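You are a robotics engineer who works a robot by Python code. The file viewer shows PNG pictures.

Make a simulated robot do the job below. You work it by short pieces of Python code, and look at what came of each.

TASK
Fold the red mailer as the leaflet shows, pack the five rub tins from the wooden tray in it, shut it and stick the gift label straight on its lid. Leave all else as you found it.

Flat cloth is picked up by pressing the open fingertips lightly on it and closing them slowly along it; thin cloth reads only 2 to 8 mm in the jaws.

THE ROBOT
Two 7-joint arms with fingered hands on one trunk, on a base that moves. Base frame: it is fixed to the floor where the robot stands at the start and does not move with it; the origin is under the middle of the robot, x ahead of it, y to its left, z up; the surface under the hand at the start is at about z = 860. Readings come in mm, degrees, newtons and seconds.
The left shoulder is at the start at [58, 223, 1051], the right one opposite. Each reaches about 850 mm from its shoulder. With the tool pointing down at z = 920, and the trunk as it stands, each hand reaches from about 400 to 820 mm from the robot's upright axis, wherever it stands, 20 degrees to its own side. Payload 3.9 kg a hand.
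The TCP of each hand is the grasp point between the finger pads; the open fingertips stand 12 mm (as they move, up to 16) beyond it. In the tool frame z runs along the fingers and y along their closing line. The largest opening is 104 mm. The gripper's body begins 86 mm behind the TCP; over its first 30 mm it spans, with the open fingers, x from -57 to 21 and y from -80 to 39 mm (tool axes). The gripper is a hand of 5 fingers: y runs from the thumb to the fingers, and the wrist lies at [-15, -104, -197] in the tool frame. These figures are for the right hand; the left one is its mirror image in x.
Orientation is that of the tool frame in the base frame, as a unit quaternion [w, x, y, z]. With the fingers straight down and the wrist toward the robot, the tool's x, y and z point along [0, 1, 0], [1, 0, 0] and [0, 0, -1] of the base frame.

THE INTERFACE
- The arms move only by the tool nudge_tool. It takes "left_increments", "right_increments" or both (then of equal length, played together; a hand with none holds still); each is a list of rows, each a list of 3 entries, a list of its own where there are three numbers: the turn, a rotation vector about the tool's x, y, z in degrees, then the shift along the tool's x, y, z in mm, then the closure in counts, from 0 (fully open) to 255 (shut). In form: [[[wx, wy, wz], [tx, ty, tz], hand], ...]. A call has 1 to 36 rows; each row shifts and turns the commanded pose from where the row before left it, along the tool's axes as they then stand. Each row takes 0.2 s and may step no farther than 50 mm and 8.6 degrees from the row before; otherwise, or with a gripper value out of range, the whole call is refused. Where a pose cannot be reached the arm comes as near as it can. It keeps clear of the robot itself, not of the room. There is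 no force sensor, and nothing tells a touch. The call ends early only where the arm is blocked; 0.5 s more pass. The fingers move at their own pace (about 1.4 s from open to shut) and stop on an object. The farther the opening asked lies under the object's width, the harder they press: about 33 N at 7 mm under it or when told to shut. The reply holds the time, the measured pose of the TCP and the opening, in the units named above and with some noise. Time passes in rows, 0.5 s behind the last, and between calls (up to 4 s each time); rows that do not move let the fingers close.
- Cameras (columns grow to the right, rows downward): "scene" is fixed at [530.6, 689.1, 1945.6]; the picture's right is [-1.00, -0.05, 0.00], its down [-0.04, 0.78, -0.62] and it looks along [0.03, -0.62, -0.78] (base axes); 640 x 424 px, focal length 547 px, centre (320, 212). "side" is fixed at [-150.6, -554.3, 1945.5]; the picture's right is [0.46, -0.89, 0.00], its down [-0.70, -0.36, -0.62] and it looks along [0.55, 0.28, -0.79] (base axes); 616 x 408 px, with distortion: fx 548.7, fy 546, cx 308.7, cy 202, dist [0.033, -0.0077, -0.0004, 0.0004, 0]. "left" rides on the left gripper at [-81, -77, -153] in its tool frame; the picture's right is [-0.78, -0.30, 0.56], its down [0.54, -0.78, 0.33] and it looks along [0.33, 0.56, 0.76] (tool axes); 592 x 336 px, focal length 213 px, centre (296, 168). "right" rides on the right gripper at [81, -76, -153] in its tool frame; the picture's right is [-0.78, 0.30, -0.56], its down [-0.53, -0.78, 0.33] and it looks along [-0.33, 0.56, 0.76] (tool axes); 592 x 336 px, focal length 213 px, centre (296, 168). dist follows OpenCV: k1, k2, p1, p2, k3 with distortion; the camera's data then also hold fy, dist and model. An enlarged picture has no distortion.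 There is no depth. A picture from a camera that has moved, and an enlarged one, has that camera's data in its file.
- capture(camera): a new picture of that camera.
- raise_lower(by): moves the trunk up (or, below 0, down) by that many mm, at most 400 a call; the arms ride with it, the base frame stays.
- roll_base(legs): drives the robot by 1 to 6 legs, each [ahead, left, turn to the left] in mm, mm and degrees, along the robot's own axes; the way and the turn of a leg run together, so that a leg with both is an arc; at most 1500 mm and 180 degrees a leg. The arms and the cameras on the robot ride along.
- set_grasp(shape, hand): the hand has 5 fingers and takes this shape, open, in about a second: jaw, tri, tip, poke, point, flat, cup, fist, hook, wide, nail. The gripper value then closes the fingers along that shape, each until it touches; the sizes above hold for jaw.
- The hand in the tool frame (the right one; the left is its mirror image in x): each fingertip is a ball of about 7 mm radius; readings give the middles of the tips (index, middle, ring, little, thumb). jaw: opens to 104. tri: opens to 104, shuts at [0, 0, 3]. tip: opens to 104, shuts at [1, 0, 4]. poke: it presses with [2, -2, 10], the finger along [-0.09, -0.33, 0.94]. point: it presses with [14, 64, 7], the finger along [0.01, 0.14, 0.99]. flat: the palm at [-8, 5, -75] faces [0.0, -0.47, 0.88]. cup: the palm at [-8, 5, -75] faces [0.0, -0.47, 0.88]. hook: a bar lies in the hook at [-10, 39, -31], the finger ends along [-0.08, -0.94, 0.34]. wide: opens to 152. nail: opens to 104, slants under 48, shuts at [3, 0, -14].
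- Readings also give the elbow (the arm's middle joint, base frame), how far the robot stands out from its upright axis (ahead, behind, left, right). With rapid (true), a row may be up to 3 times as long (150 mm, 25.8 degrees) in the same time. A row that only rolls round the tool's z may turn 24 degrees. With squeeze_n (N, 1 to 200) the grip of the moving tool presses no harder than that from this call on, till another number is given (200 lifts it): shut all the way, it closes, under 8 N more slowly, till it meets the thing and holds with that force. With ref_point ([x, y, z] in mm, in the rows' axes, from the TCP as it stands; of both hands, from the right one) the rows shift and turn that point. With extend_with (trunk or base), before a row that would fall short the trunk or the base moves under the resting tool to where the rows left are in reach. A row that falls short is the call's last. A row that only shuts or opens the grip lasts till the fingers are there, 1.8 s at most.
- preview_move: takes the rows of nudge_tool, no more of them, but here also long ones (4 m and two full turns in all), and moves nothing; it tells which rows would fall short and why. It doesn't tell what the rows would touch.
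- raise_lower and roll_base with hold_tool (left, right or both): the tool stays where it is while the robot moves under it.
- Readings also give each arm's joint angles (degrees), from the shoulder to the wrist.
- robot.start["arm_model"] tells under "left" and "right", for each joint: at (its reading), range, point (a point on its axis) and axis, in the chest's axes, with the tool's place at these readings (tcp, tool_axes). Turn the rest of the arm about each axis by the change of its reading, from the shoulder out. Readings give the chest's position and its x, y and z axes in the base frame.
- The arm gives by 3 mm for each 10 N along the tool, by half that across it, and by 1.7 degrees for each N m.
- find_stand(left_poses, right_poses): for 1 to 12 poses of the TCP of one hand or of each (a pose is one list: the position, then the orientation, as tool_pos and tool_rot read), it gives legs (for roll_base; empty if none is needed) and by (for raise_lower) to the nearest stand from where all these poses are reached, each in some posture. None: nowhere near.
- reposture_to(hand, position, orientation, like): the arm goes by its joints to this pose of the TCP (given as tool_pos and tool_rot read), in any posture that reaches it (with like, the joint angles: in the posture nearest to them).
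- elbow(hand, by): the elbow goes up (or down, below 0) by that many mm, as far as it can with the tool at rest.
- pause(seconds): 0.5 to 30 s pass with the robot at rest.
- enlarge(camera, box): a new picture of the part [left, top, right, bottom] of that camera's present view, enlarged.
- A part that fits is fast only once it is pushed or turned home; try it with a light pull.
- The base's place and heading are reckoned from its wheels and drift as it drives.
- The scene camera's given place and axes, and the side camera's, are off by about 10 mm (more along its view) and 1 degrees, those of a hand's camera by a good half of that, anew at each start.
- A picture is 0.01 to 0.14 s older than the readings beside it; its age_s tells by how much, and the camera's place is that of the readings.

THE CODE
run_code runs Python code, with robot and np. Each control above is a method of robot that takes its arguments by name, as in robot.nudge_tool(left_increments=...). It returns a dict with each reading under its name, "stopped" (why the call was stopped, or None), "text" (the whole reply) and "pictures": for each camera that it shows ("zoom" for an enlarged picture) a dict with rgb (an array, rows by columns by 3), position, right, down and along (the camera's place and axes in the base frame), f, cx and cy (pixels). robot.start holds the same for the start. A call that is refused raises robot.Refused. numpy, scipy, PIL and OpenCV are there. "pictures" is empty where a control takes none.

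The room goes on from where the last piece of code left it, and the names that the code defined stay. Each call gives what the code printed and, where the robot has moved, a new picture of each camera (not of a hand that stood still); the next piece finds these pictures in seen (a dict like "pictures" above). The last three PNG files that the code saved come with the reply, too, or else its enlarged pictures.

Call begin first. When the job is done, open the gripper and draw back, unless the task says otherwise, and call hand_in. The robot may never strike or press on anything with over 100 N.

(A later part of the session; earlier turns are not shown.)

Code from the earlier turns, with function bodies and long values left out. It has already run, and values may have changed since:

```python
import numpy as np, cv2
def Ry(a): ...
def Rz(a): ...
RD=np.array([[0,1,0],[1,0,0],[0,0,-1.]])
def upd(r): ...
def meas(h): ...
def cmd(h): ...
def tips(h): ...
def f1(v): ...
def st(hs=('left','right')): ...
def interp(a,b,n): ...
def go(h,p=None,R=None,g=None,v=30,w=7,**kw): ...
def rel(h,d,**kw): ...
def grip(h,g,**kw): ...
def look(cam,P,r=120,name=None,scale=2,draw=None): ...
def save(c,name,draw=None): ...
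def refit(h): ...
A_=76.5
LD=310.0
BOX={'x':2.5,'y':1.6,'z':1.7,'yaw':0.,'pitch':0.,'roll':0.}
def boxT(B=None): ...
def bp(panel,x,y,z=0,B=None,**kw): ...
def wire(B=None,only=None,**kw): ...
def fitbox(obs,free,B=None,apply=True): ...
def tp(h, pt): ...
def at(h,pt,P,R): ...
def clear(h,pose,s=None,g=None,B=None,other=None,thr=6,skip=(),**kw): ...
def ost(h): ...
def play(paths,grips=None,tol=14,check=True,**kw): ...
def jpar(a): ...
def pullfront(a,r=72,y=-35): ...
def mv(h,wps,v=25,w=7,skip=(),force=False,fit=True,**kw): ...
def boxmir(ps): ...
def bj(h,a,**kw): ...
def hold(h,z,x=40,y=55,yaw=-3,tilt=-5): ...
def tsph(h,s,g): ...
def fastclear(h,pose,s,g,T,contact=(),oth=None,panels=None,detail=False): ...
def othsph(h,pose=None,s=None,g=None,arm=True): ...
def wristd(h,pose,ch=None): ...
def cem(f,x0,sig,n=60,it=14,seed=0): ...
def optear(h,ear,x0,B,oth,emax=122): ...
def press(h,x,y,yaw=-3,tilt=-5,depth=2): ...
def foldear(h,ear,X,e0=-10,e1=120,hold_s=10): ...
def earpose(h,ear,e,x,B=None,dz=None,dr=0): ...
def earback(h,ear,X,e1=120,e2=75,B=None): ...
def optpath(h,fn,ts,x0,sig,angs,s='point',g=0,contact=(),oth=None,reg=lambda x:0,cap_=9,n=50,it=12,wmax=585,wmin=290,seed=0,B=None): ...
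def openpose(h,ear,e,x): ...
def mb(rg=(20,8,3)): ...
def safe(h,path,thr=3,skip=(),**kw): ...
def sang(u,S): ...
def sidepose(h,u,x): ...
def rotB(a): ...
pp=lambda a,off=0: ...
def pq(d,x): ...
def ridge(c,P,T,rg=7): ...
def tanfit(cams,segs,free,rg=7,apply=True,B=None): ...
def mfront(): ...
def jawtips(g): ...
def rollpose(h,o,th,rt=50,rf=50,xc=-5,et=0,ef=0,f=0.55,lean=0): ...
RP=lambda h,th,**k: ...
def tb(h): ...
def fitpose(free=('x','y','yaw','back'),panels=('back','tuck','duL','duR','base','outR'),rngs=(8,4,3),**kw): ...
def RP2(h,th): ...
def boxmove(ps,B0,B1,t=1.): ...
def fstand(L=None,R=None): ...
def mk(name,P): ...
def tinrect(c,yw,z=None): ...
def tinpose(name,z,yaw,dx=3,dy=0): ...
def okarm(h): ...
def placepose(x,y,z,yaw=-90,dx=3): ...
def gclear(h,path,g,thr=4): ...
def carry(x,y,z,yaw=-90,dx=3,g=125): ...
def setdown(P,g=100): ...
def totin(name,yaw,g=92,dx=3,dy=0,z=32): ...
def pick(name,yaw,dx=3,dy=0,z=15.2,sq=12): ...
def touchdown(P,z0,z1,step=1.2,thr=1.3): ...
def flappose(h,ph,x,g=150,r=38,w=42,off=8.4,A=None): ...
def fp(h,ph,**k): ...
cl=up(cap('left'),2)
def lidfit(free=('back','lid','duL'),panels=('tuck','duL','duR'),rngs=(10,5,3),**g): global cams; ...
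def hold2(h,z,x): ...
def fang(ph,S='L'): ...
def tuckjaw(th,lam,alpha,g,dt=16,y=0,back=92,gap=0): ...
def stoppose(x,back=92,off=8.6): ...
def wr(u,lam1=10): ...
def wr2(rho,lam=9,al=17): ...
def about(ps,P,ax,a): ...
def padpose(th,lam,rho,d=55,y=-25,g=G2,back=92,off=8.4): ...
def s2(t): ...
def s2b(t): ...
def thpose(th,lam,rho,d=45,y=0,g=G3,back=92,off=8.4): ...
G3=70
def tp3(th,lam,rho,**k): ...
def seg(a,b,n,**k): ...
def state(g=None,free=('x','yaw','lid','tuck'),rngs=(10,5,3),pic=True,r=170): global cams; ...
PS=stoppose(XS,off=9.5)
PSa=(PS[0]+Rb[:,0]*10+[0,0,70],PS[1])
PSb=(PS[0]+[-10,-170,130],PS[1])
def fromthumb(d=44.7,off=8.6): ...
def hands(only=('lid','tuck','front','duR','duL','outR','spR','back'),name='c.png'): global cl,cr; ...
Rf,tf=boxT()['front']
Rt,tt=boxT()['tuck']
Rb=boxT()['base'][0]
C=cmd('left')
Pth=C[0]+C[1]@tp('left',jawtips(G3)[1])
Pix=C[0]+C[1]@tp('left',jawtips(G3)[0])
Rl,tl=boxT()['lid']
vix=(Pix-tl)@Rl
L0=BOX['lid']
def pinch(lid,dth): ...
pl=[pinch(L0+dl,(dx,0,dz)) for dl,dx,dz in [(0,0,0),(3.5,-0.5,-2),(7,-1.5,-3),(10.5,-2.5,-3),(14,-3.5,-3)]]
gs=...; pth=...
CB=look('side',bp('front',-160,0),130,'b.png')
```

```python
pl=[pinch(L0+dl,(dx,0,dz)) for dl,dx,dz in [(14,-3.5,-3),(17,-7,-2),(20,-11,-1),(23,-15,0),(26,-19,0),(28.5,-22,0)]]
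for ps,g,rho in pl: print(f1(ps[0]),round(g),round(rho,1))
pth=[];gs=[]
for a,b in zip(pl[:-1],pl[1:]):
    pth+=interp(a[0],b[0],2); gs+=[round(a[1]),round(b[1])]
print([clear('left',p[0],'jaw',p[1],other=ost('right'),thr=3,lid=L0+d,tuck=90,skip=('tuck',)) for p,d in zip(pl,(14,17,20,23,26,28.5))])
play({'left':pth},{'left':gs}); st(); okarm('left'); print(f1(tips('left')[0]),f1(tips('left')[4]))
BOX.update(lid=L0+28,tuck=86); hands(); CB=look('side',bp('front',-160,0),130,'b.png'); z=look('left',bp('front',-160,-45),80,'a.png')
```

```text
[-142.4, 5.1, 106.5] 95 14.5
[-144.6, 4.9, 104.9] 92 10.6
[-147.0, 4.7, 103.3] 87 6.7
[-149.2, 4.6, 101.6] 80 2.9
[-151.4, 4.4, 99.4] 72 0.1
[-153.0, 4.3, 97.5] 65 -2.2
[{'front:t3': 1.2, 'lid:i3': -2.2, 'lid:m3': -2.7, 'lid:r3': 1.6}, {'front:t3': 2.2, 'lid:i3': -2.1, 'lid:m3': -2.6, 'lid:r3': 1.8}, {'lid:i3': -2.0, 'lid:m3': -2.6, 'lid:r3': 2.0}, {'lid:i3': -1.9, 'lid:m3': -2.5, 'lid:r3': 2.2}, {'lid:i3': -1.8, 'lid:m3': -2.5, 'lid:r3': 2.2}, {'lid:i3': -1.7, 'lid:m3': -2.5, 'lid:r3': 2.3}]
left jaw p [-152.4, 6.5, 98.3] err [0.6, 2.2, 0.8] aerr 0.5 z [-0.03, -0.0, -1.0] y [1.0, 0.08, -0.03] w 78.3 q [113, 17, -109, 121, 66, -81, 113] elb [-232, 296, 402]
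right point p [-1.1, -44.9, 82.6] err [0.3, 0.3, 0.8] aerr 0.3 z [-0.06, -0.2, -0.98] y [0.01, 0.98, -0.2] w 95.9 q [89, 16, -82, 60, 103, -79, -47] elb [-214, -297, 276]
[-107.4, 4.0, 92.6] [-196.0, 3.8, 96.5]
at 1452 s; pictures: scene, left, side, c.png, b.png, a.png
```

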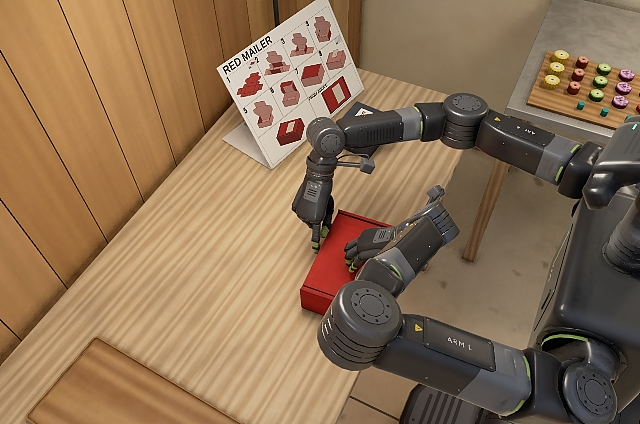

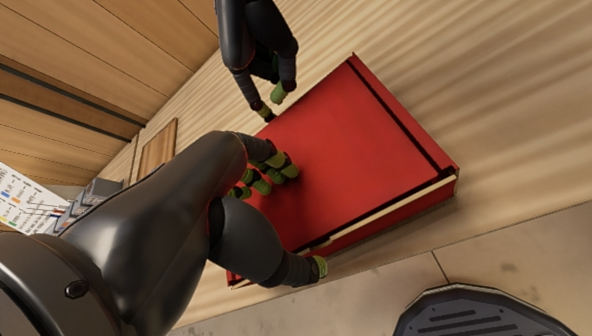

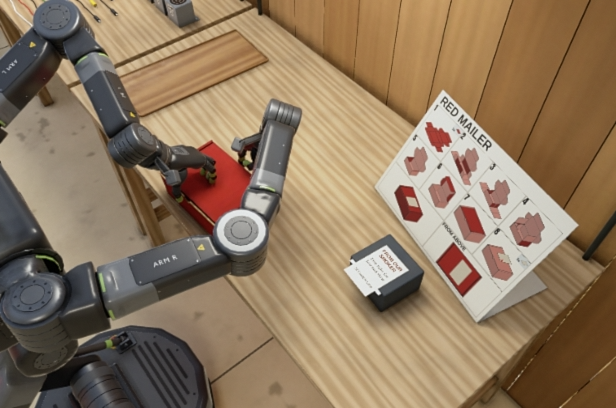

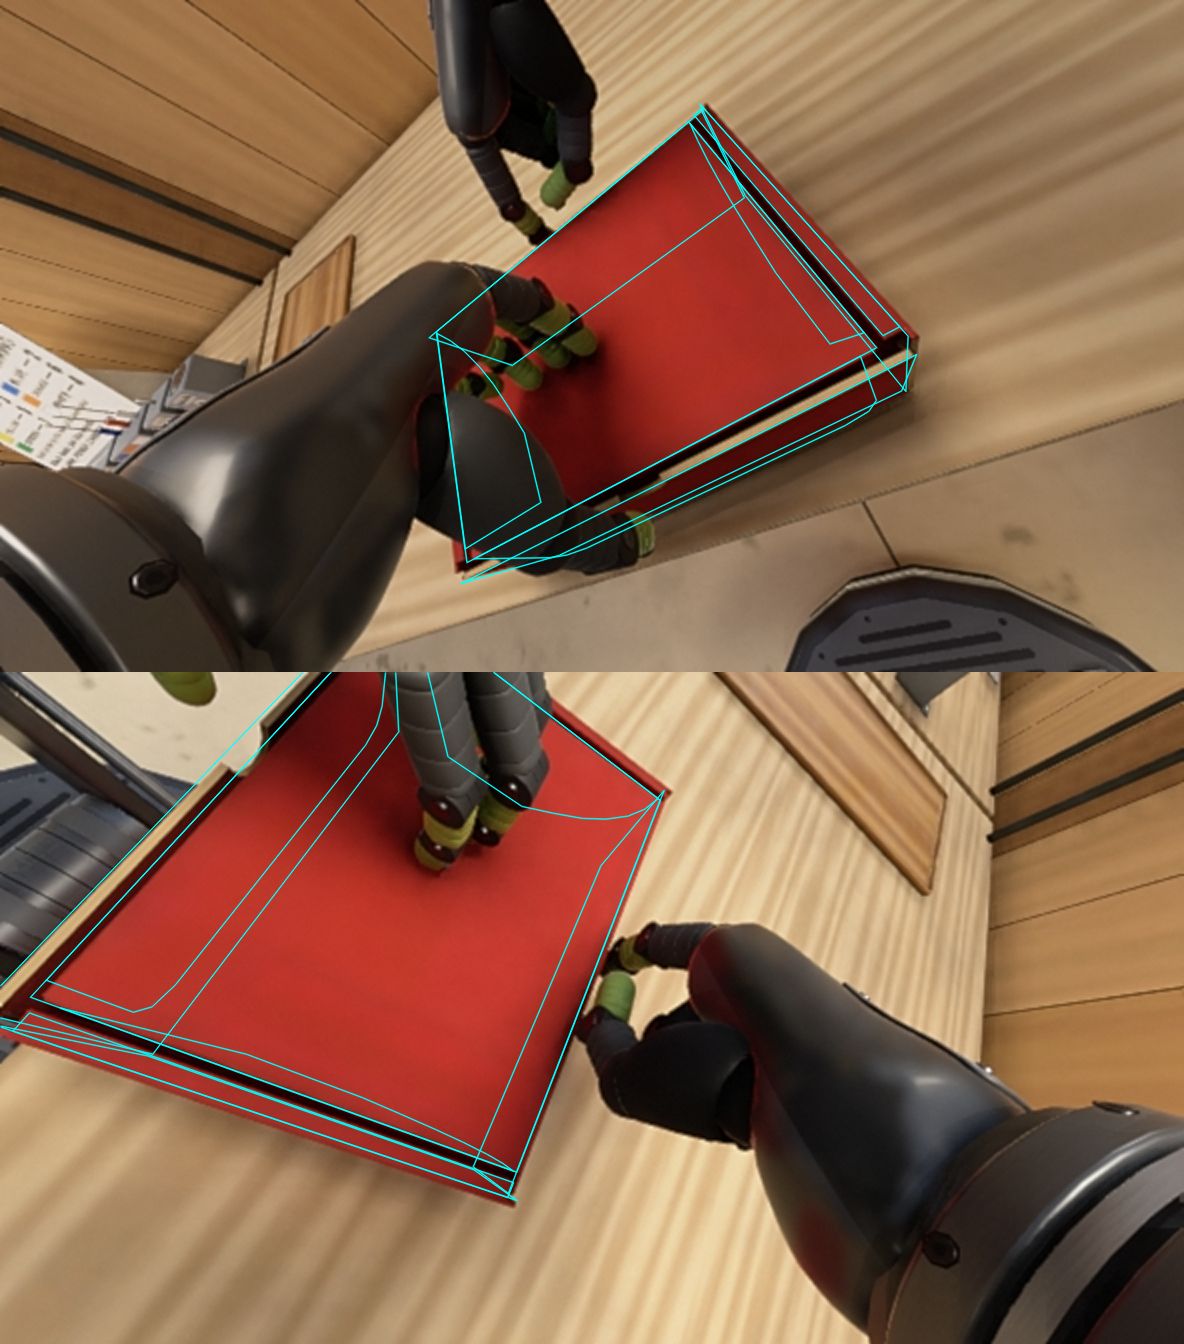

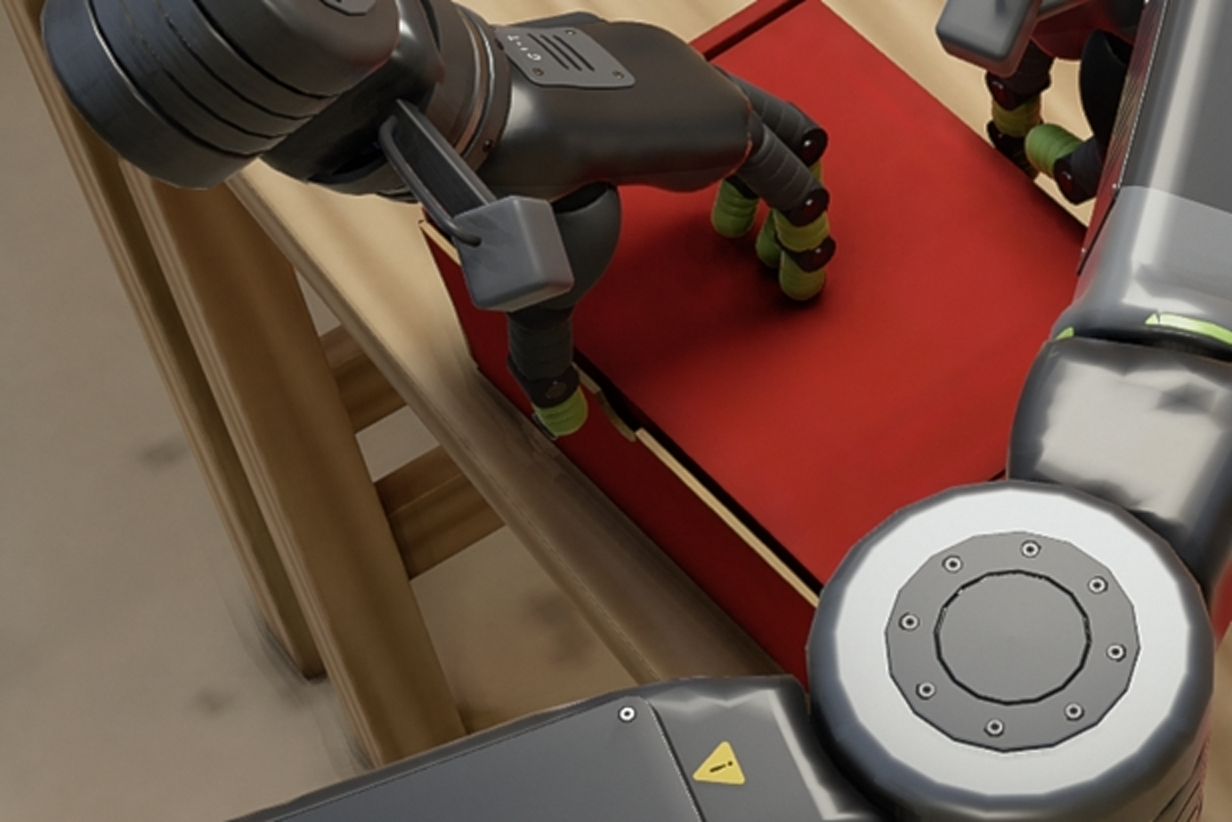

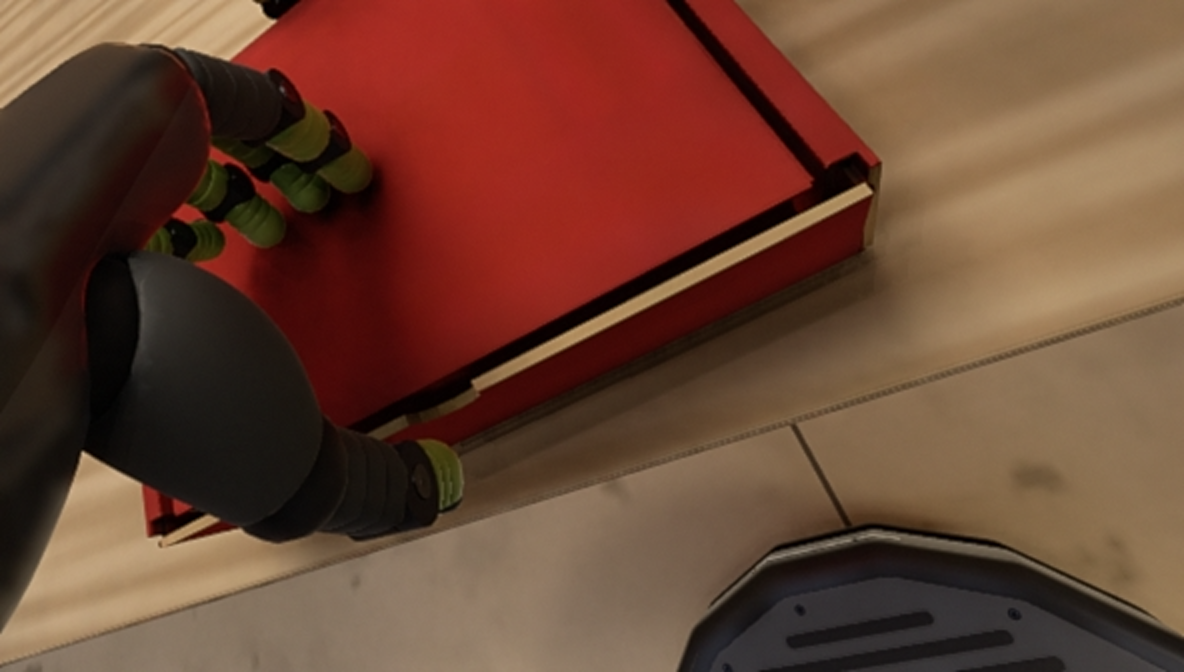

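```python
rel('left',[0,0,-2],v=1); print(f1(meas('left')[0]-cmd('left')[0]),f1(tips('left')[0]))
upd(robot.pause(seconds=25)); print(f1(tips('left')[0]))
rel('left',[0,0,12],v=2); rel('left',[0,0,30],v=10); refit('left')
BOX.update(lid=88,tuck=86,duL=89,duR=92)
hands(); CB=look('side',bp('front',-160,0),130,'b.png'); z=look('left',bp('front',-160,-45),80,'a.png')
```

```text
[0.2, 0.2, 1.9] [-107.8, 1.9, 91.8]
[-108.1, 2.1, 91.7]
at 1481 s; pictures: scene, left, side, c.png, b.png, a.png
```

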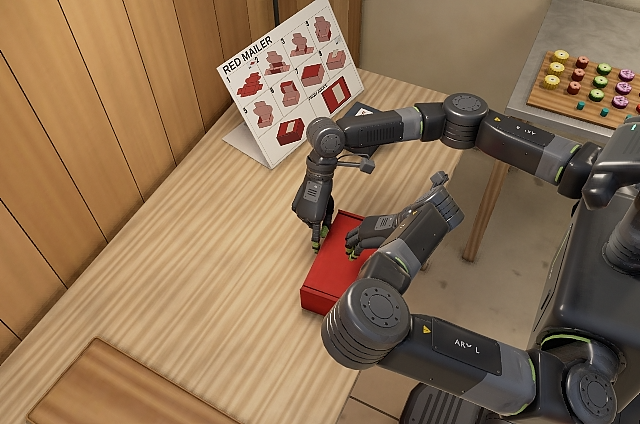

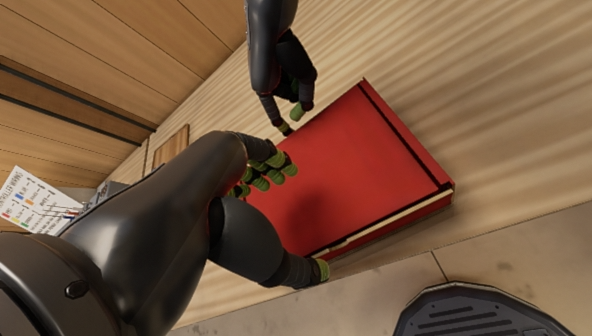

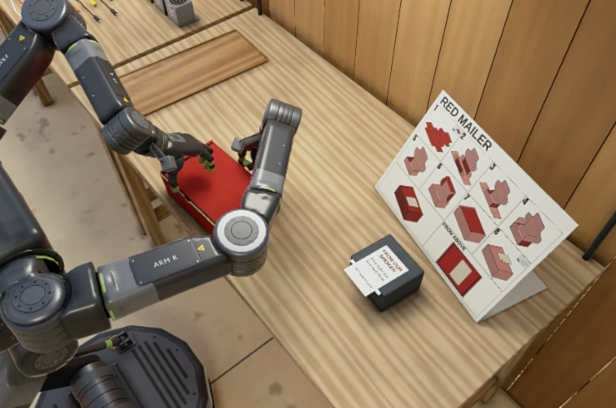

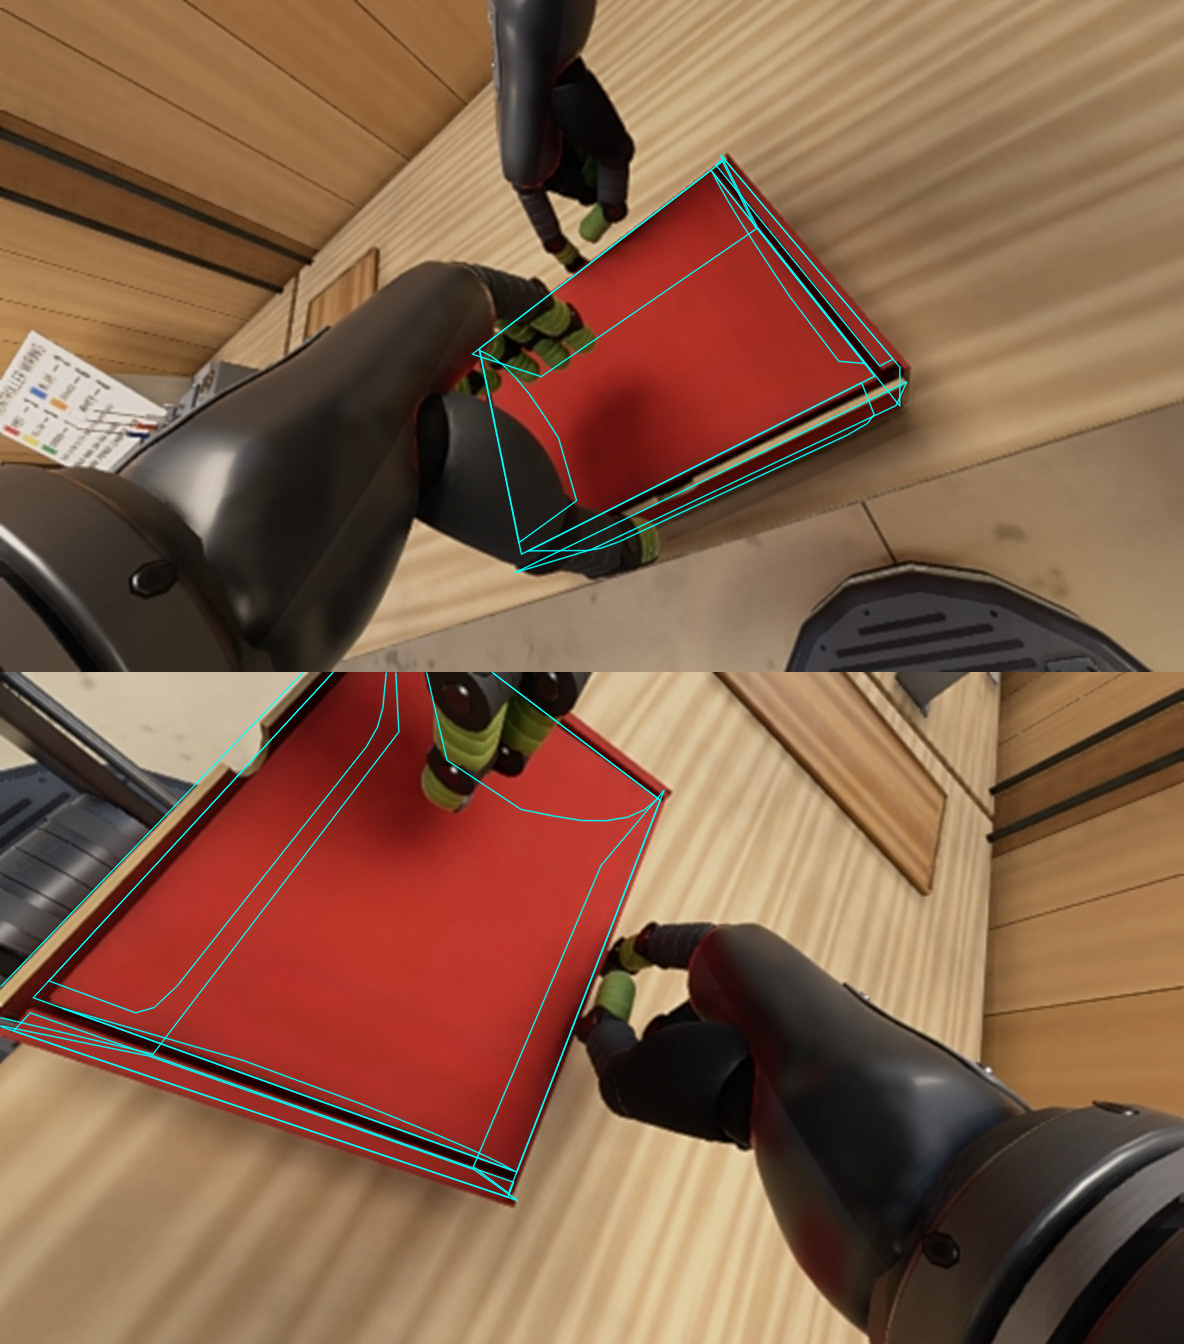

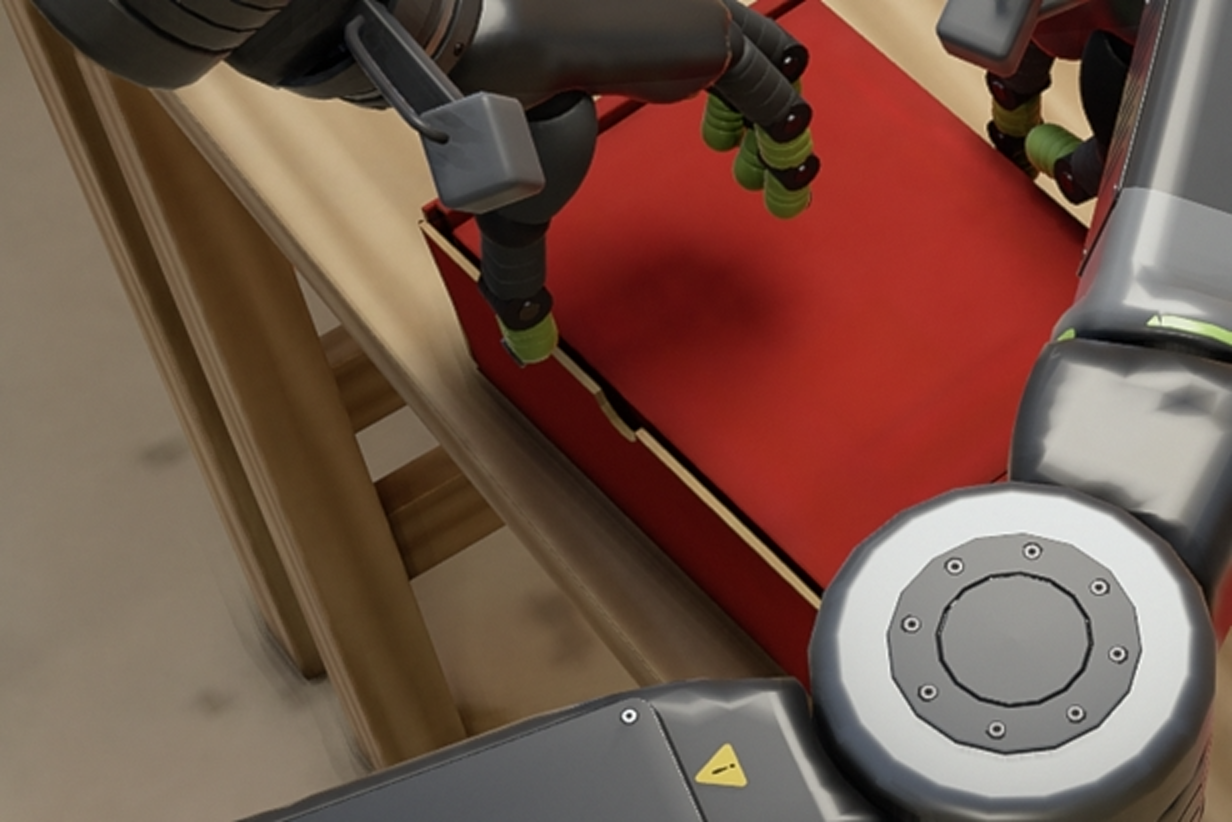

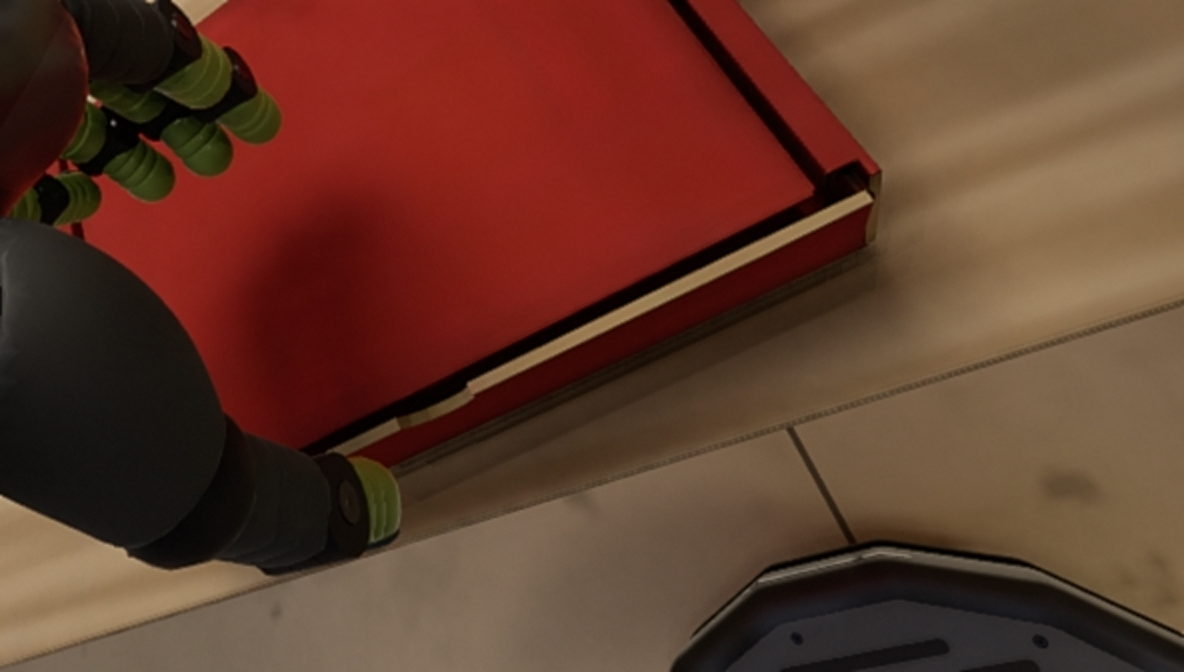

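```python
G4=80
def frontpose(a,rho=24,r=68,y=20,off=8.4):
    return at('left',jawtips(G4)[1],bp('front',-A_-r,y,-off,front=a),Rz(BOX['yaw'])@Ry(-rho)@RD)
grip('left',G4)
F0=frontpose(85,off=16); print(clear('left',F0,thr=8),clear('left',frontpose(91),thr=8,front=90))
mv('left',[(F0[0]+[0,0,35],F0[1]),F0],v=12,w=5); okarm('left')
for a in (86,88,89.5,91,92.5):
    go('left',*frontpose(a),v=1.5); print(a,f1(meas('left')[0]-cmd('left')[0]),f1(meas('right')[0]-cmd('right')[0]))
z=look('left',bp('front',-160,-45),80,'a.png'); hands()
```

```text
{'front:t3': 6.4, 'lid:i3': 7.3, 'lid:m3': 6.8} {'front:t2': 3.6, 'front:t3': -2.7, 'lid:t2': 4.8, 'lid:t3': 4.7, 'tuck:t2': 4.1, 'tuck:t3': -3.3}
86 [-0.8, -0.4, -0.3] [0.3, 0.1, 0.8]
88 [0.1, -0.1, 0.9] [0.2, 0.0, 0.9]
89.5 [-0.7, 0.2, -0.6] [0.5, 0.1, 0.9]
91 [-0.0, -1.2, -0.2] [0.7, 0.1, 0.9]
92.5 [-1.7, -0.9, -0.4] [-0.5, 0.1, 1.0]
at 1490 s; pictures: scene, right, left, side, a.png, c.png
```

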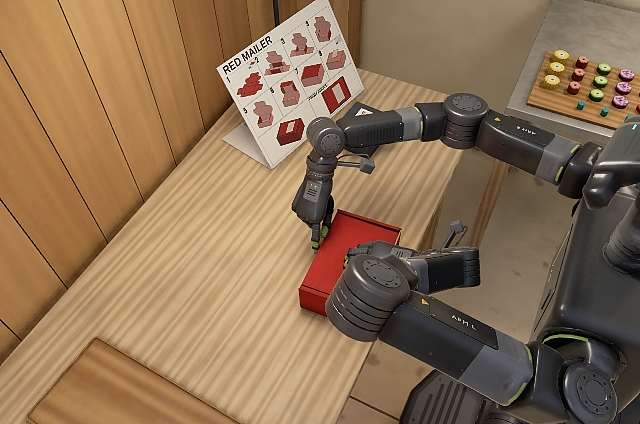

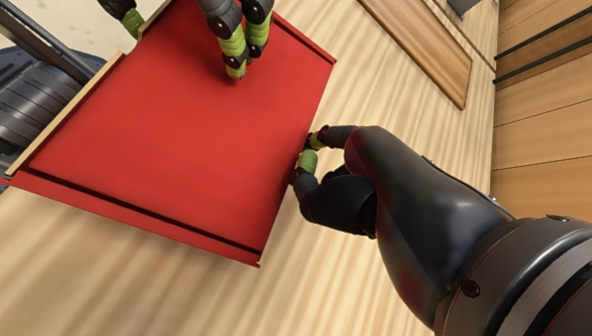

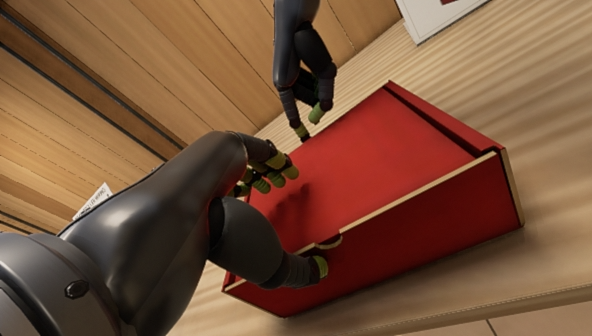

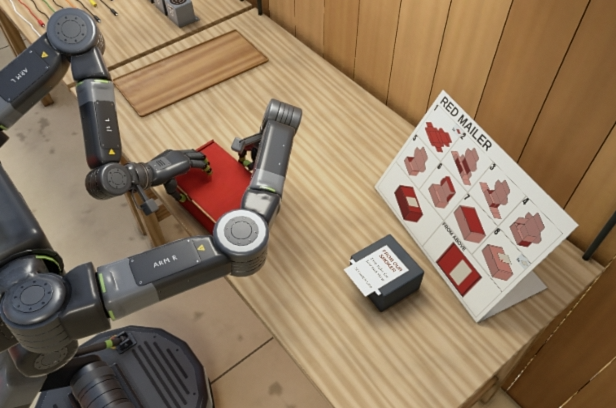

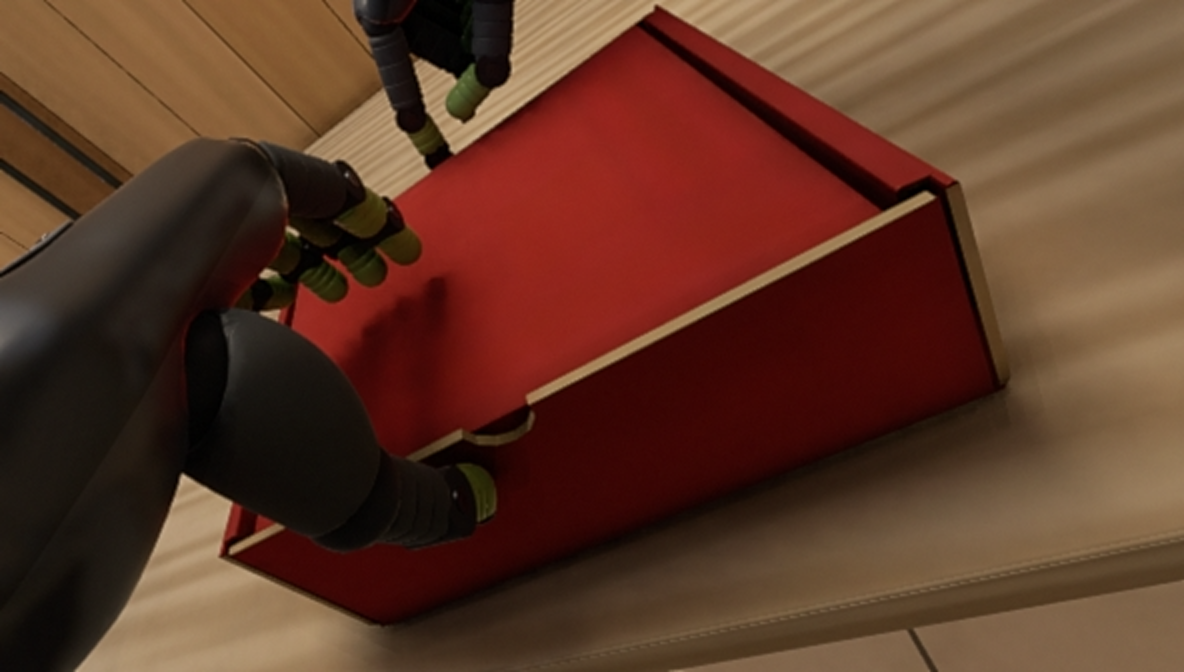

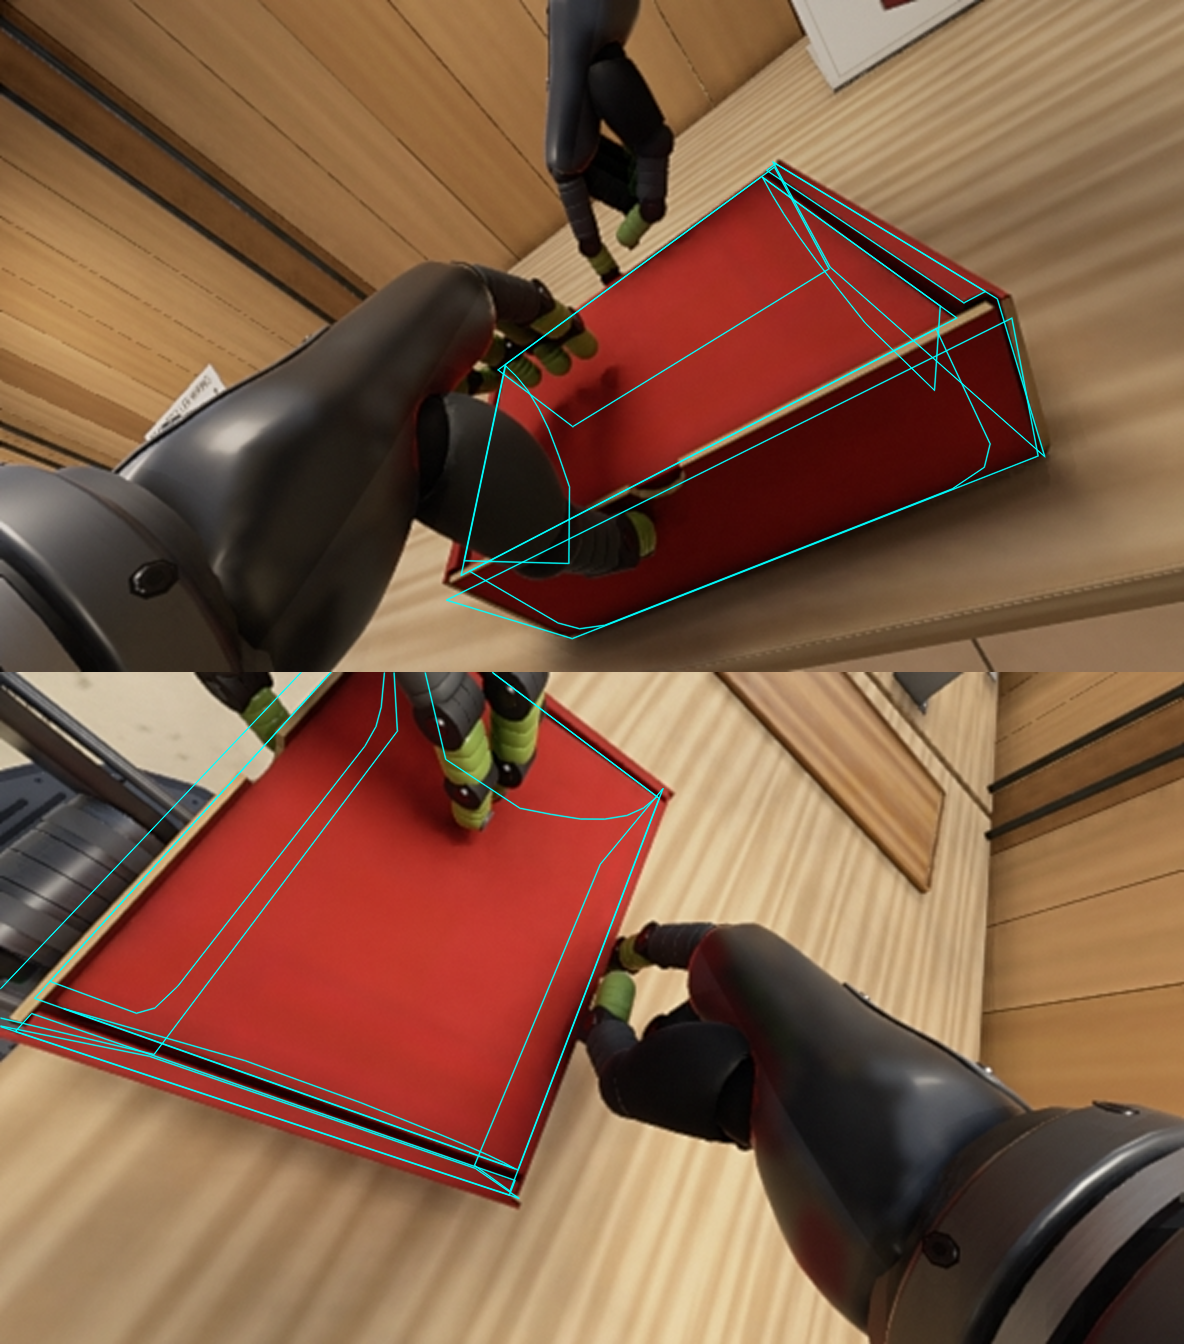

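```python
upd(robot.pause(seconds=5))
go('left',*F0,v=3); go('left',F0[0]+[0,0,50],v=15)
go('right',PS[0]+Rb[:,0]*8,v=4); go('right',*PSa,v=15); okarm('right')
BOX.update(front=89.5)
mv('right',[PSb,(np.array([-130,-330,260.]),Rz(70)@RD)],v=30); okarm('right')
mv('left',[(np.array([-130,120,190.]),Rz(-25)@Ry(-10)@RD),(np.array([-170,290,200.]),Rz(-50)@RD)],v=30); okarm('left'); st()
CA=look('scene',bp('base',0,0,50),125,'a.png'); CB=look('side',bp('base',0,0,50),125,'b.png')
```

```text
left jaw p [-170.8, 290.3, 201.6] err [-0.4, 0.2, 1.2] aerr 0.3 z [0.0, -0.0, -1.0] y [0.64, -0.77, 0.0] w 70.1 q [138, 81, -118, 118, 112, -65, -14] elb [-473, 539, 338]
right point p [-130.8, -327.4, 260.9] err [-0.6, 2.4, 0.5] aerr 0.3 z [-0.0, -0.0, -1.0] y [0.34, 0.94, -0.0] w 0.0 q [99, 69, -67, 93, 119, -90, -39] elb [-400, -521, 314]
at 1508 s; pictures: scene, right, left, side, a.png, b.png
```

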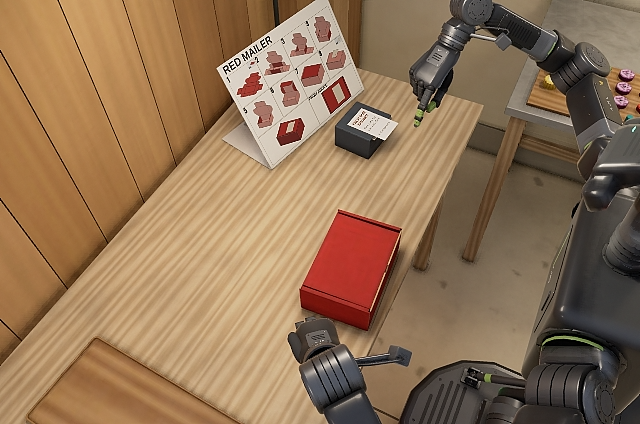

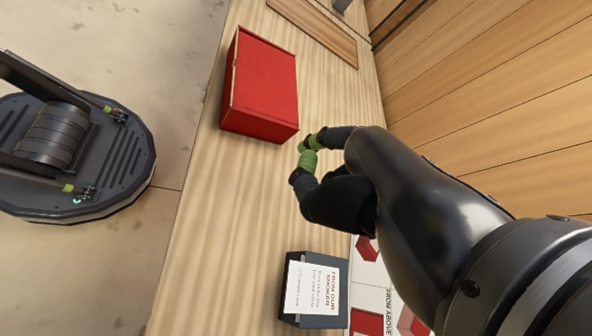

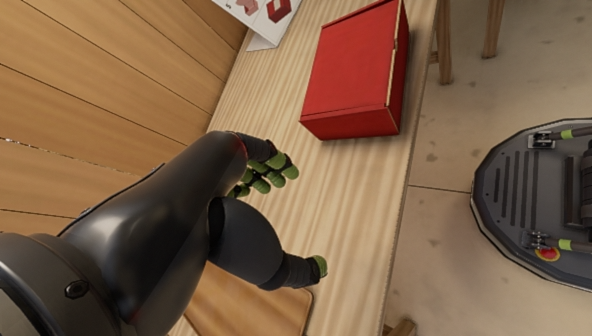

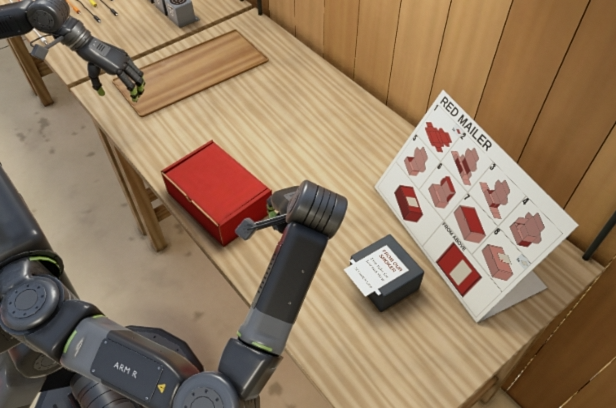

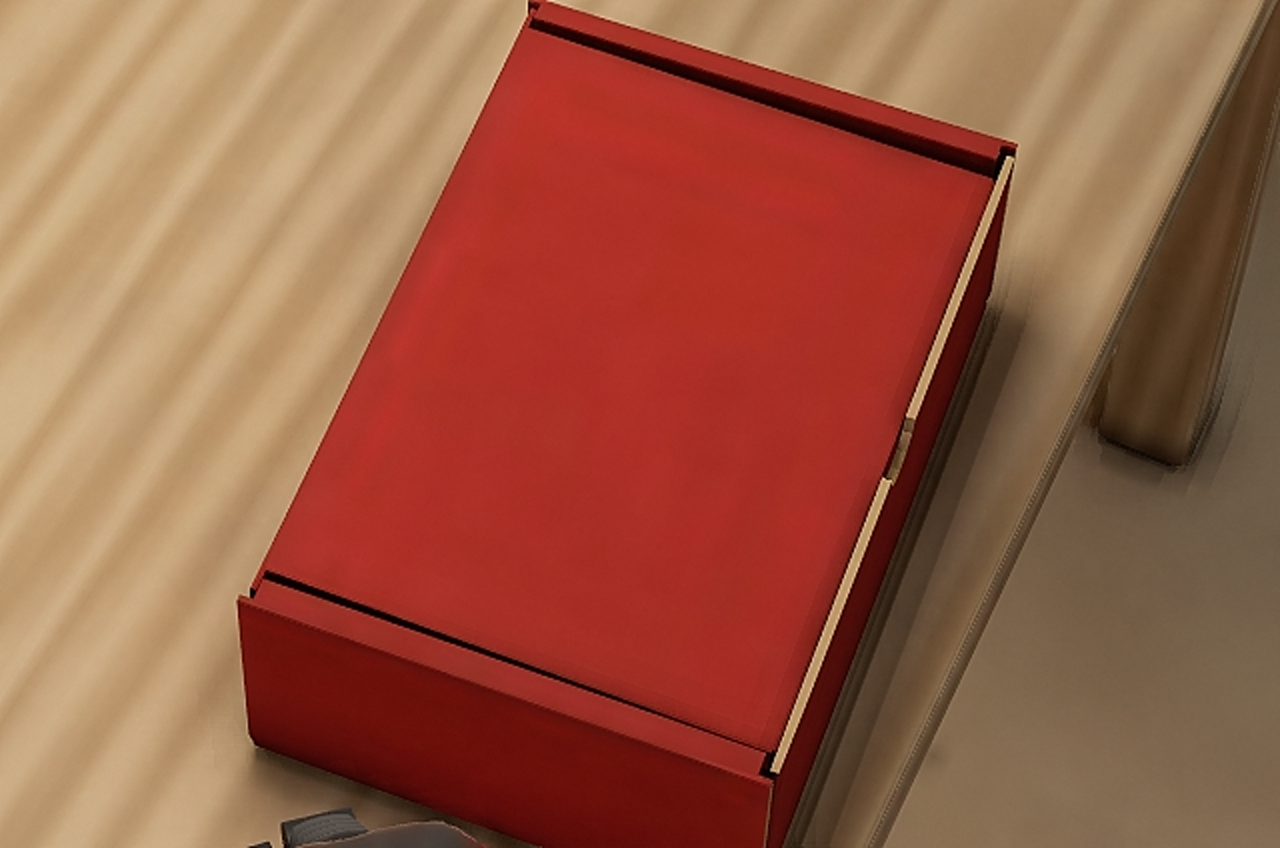

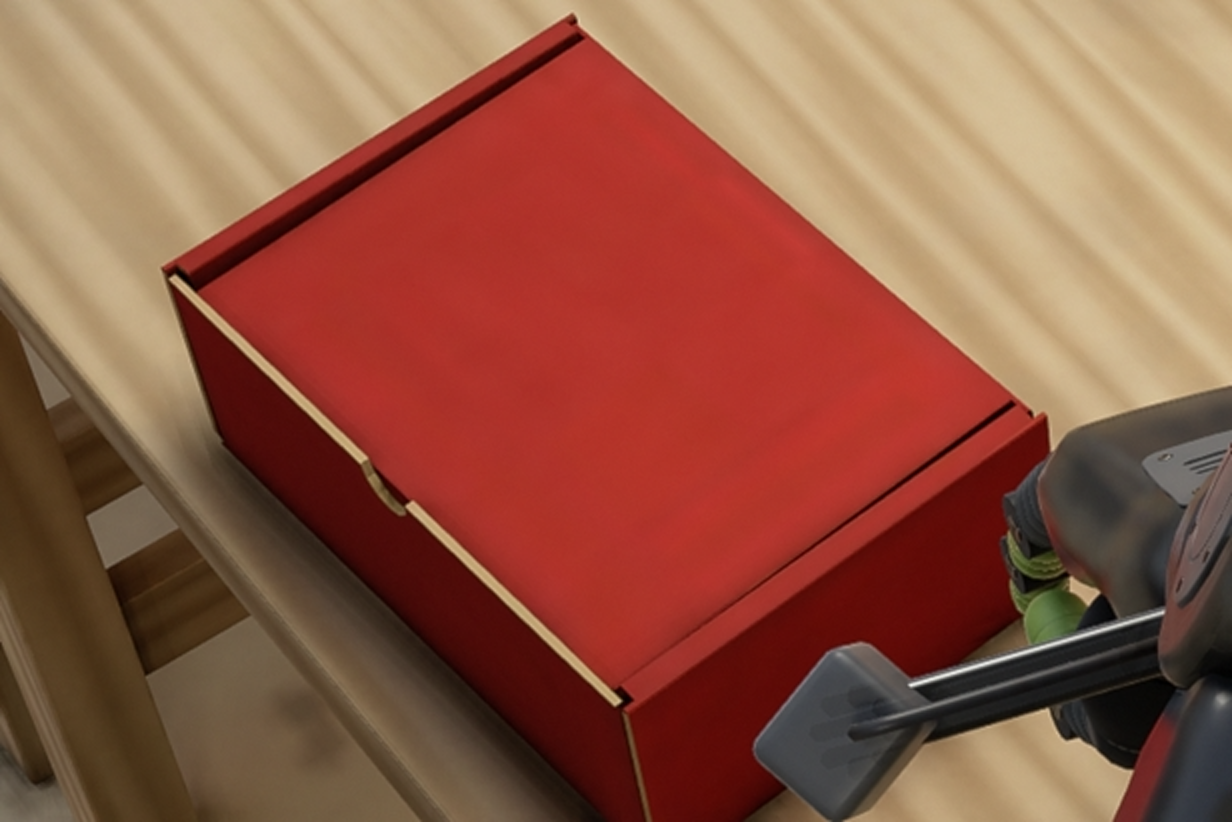

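```python
PL=np.array([30,-410,70.])
CA=look('scene',PL,70,'a.png'); CB=look('side',PL,70,'b.png'); CR=look('right',PL,90,'c.png')
```

```text
at 1508 s; pictures: a.png, b.png, c.png
```

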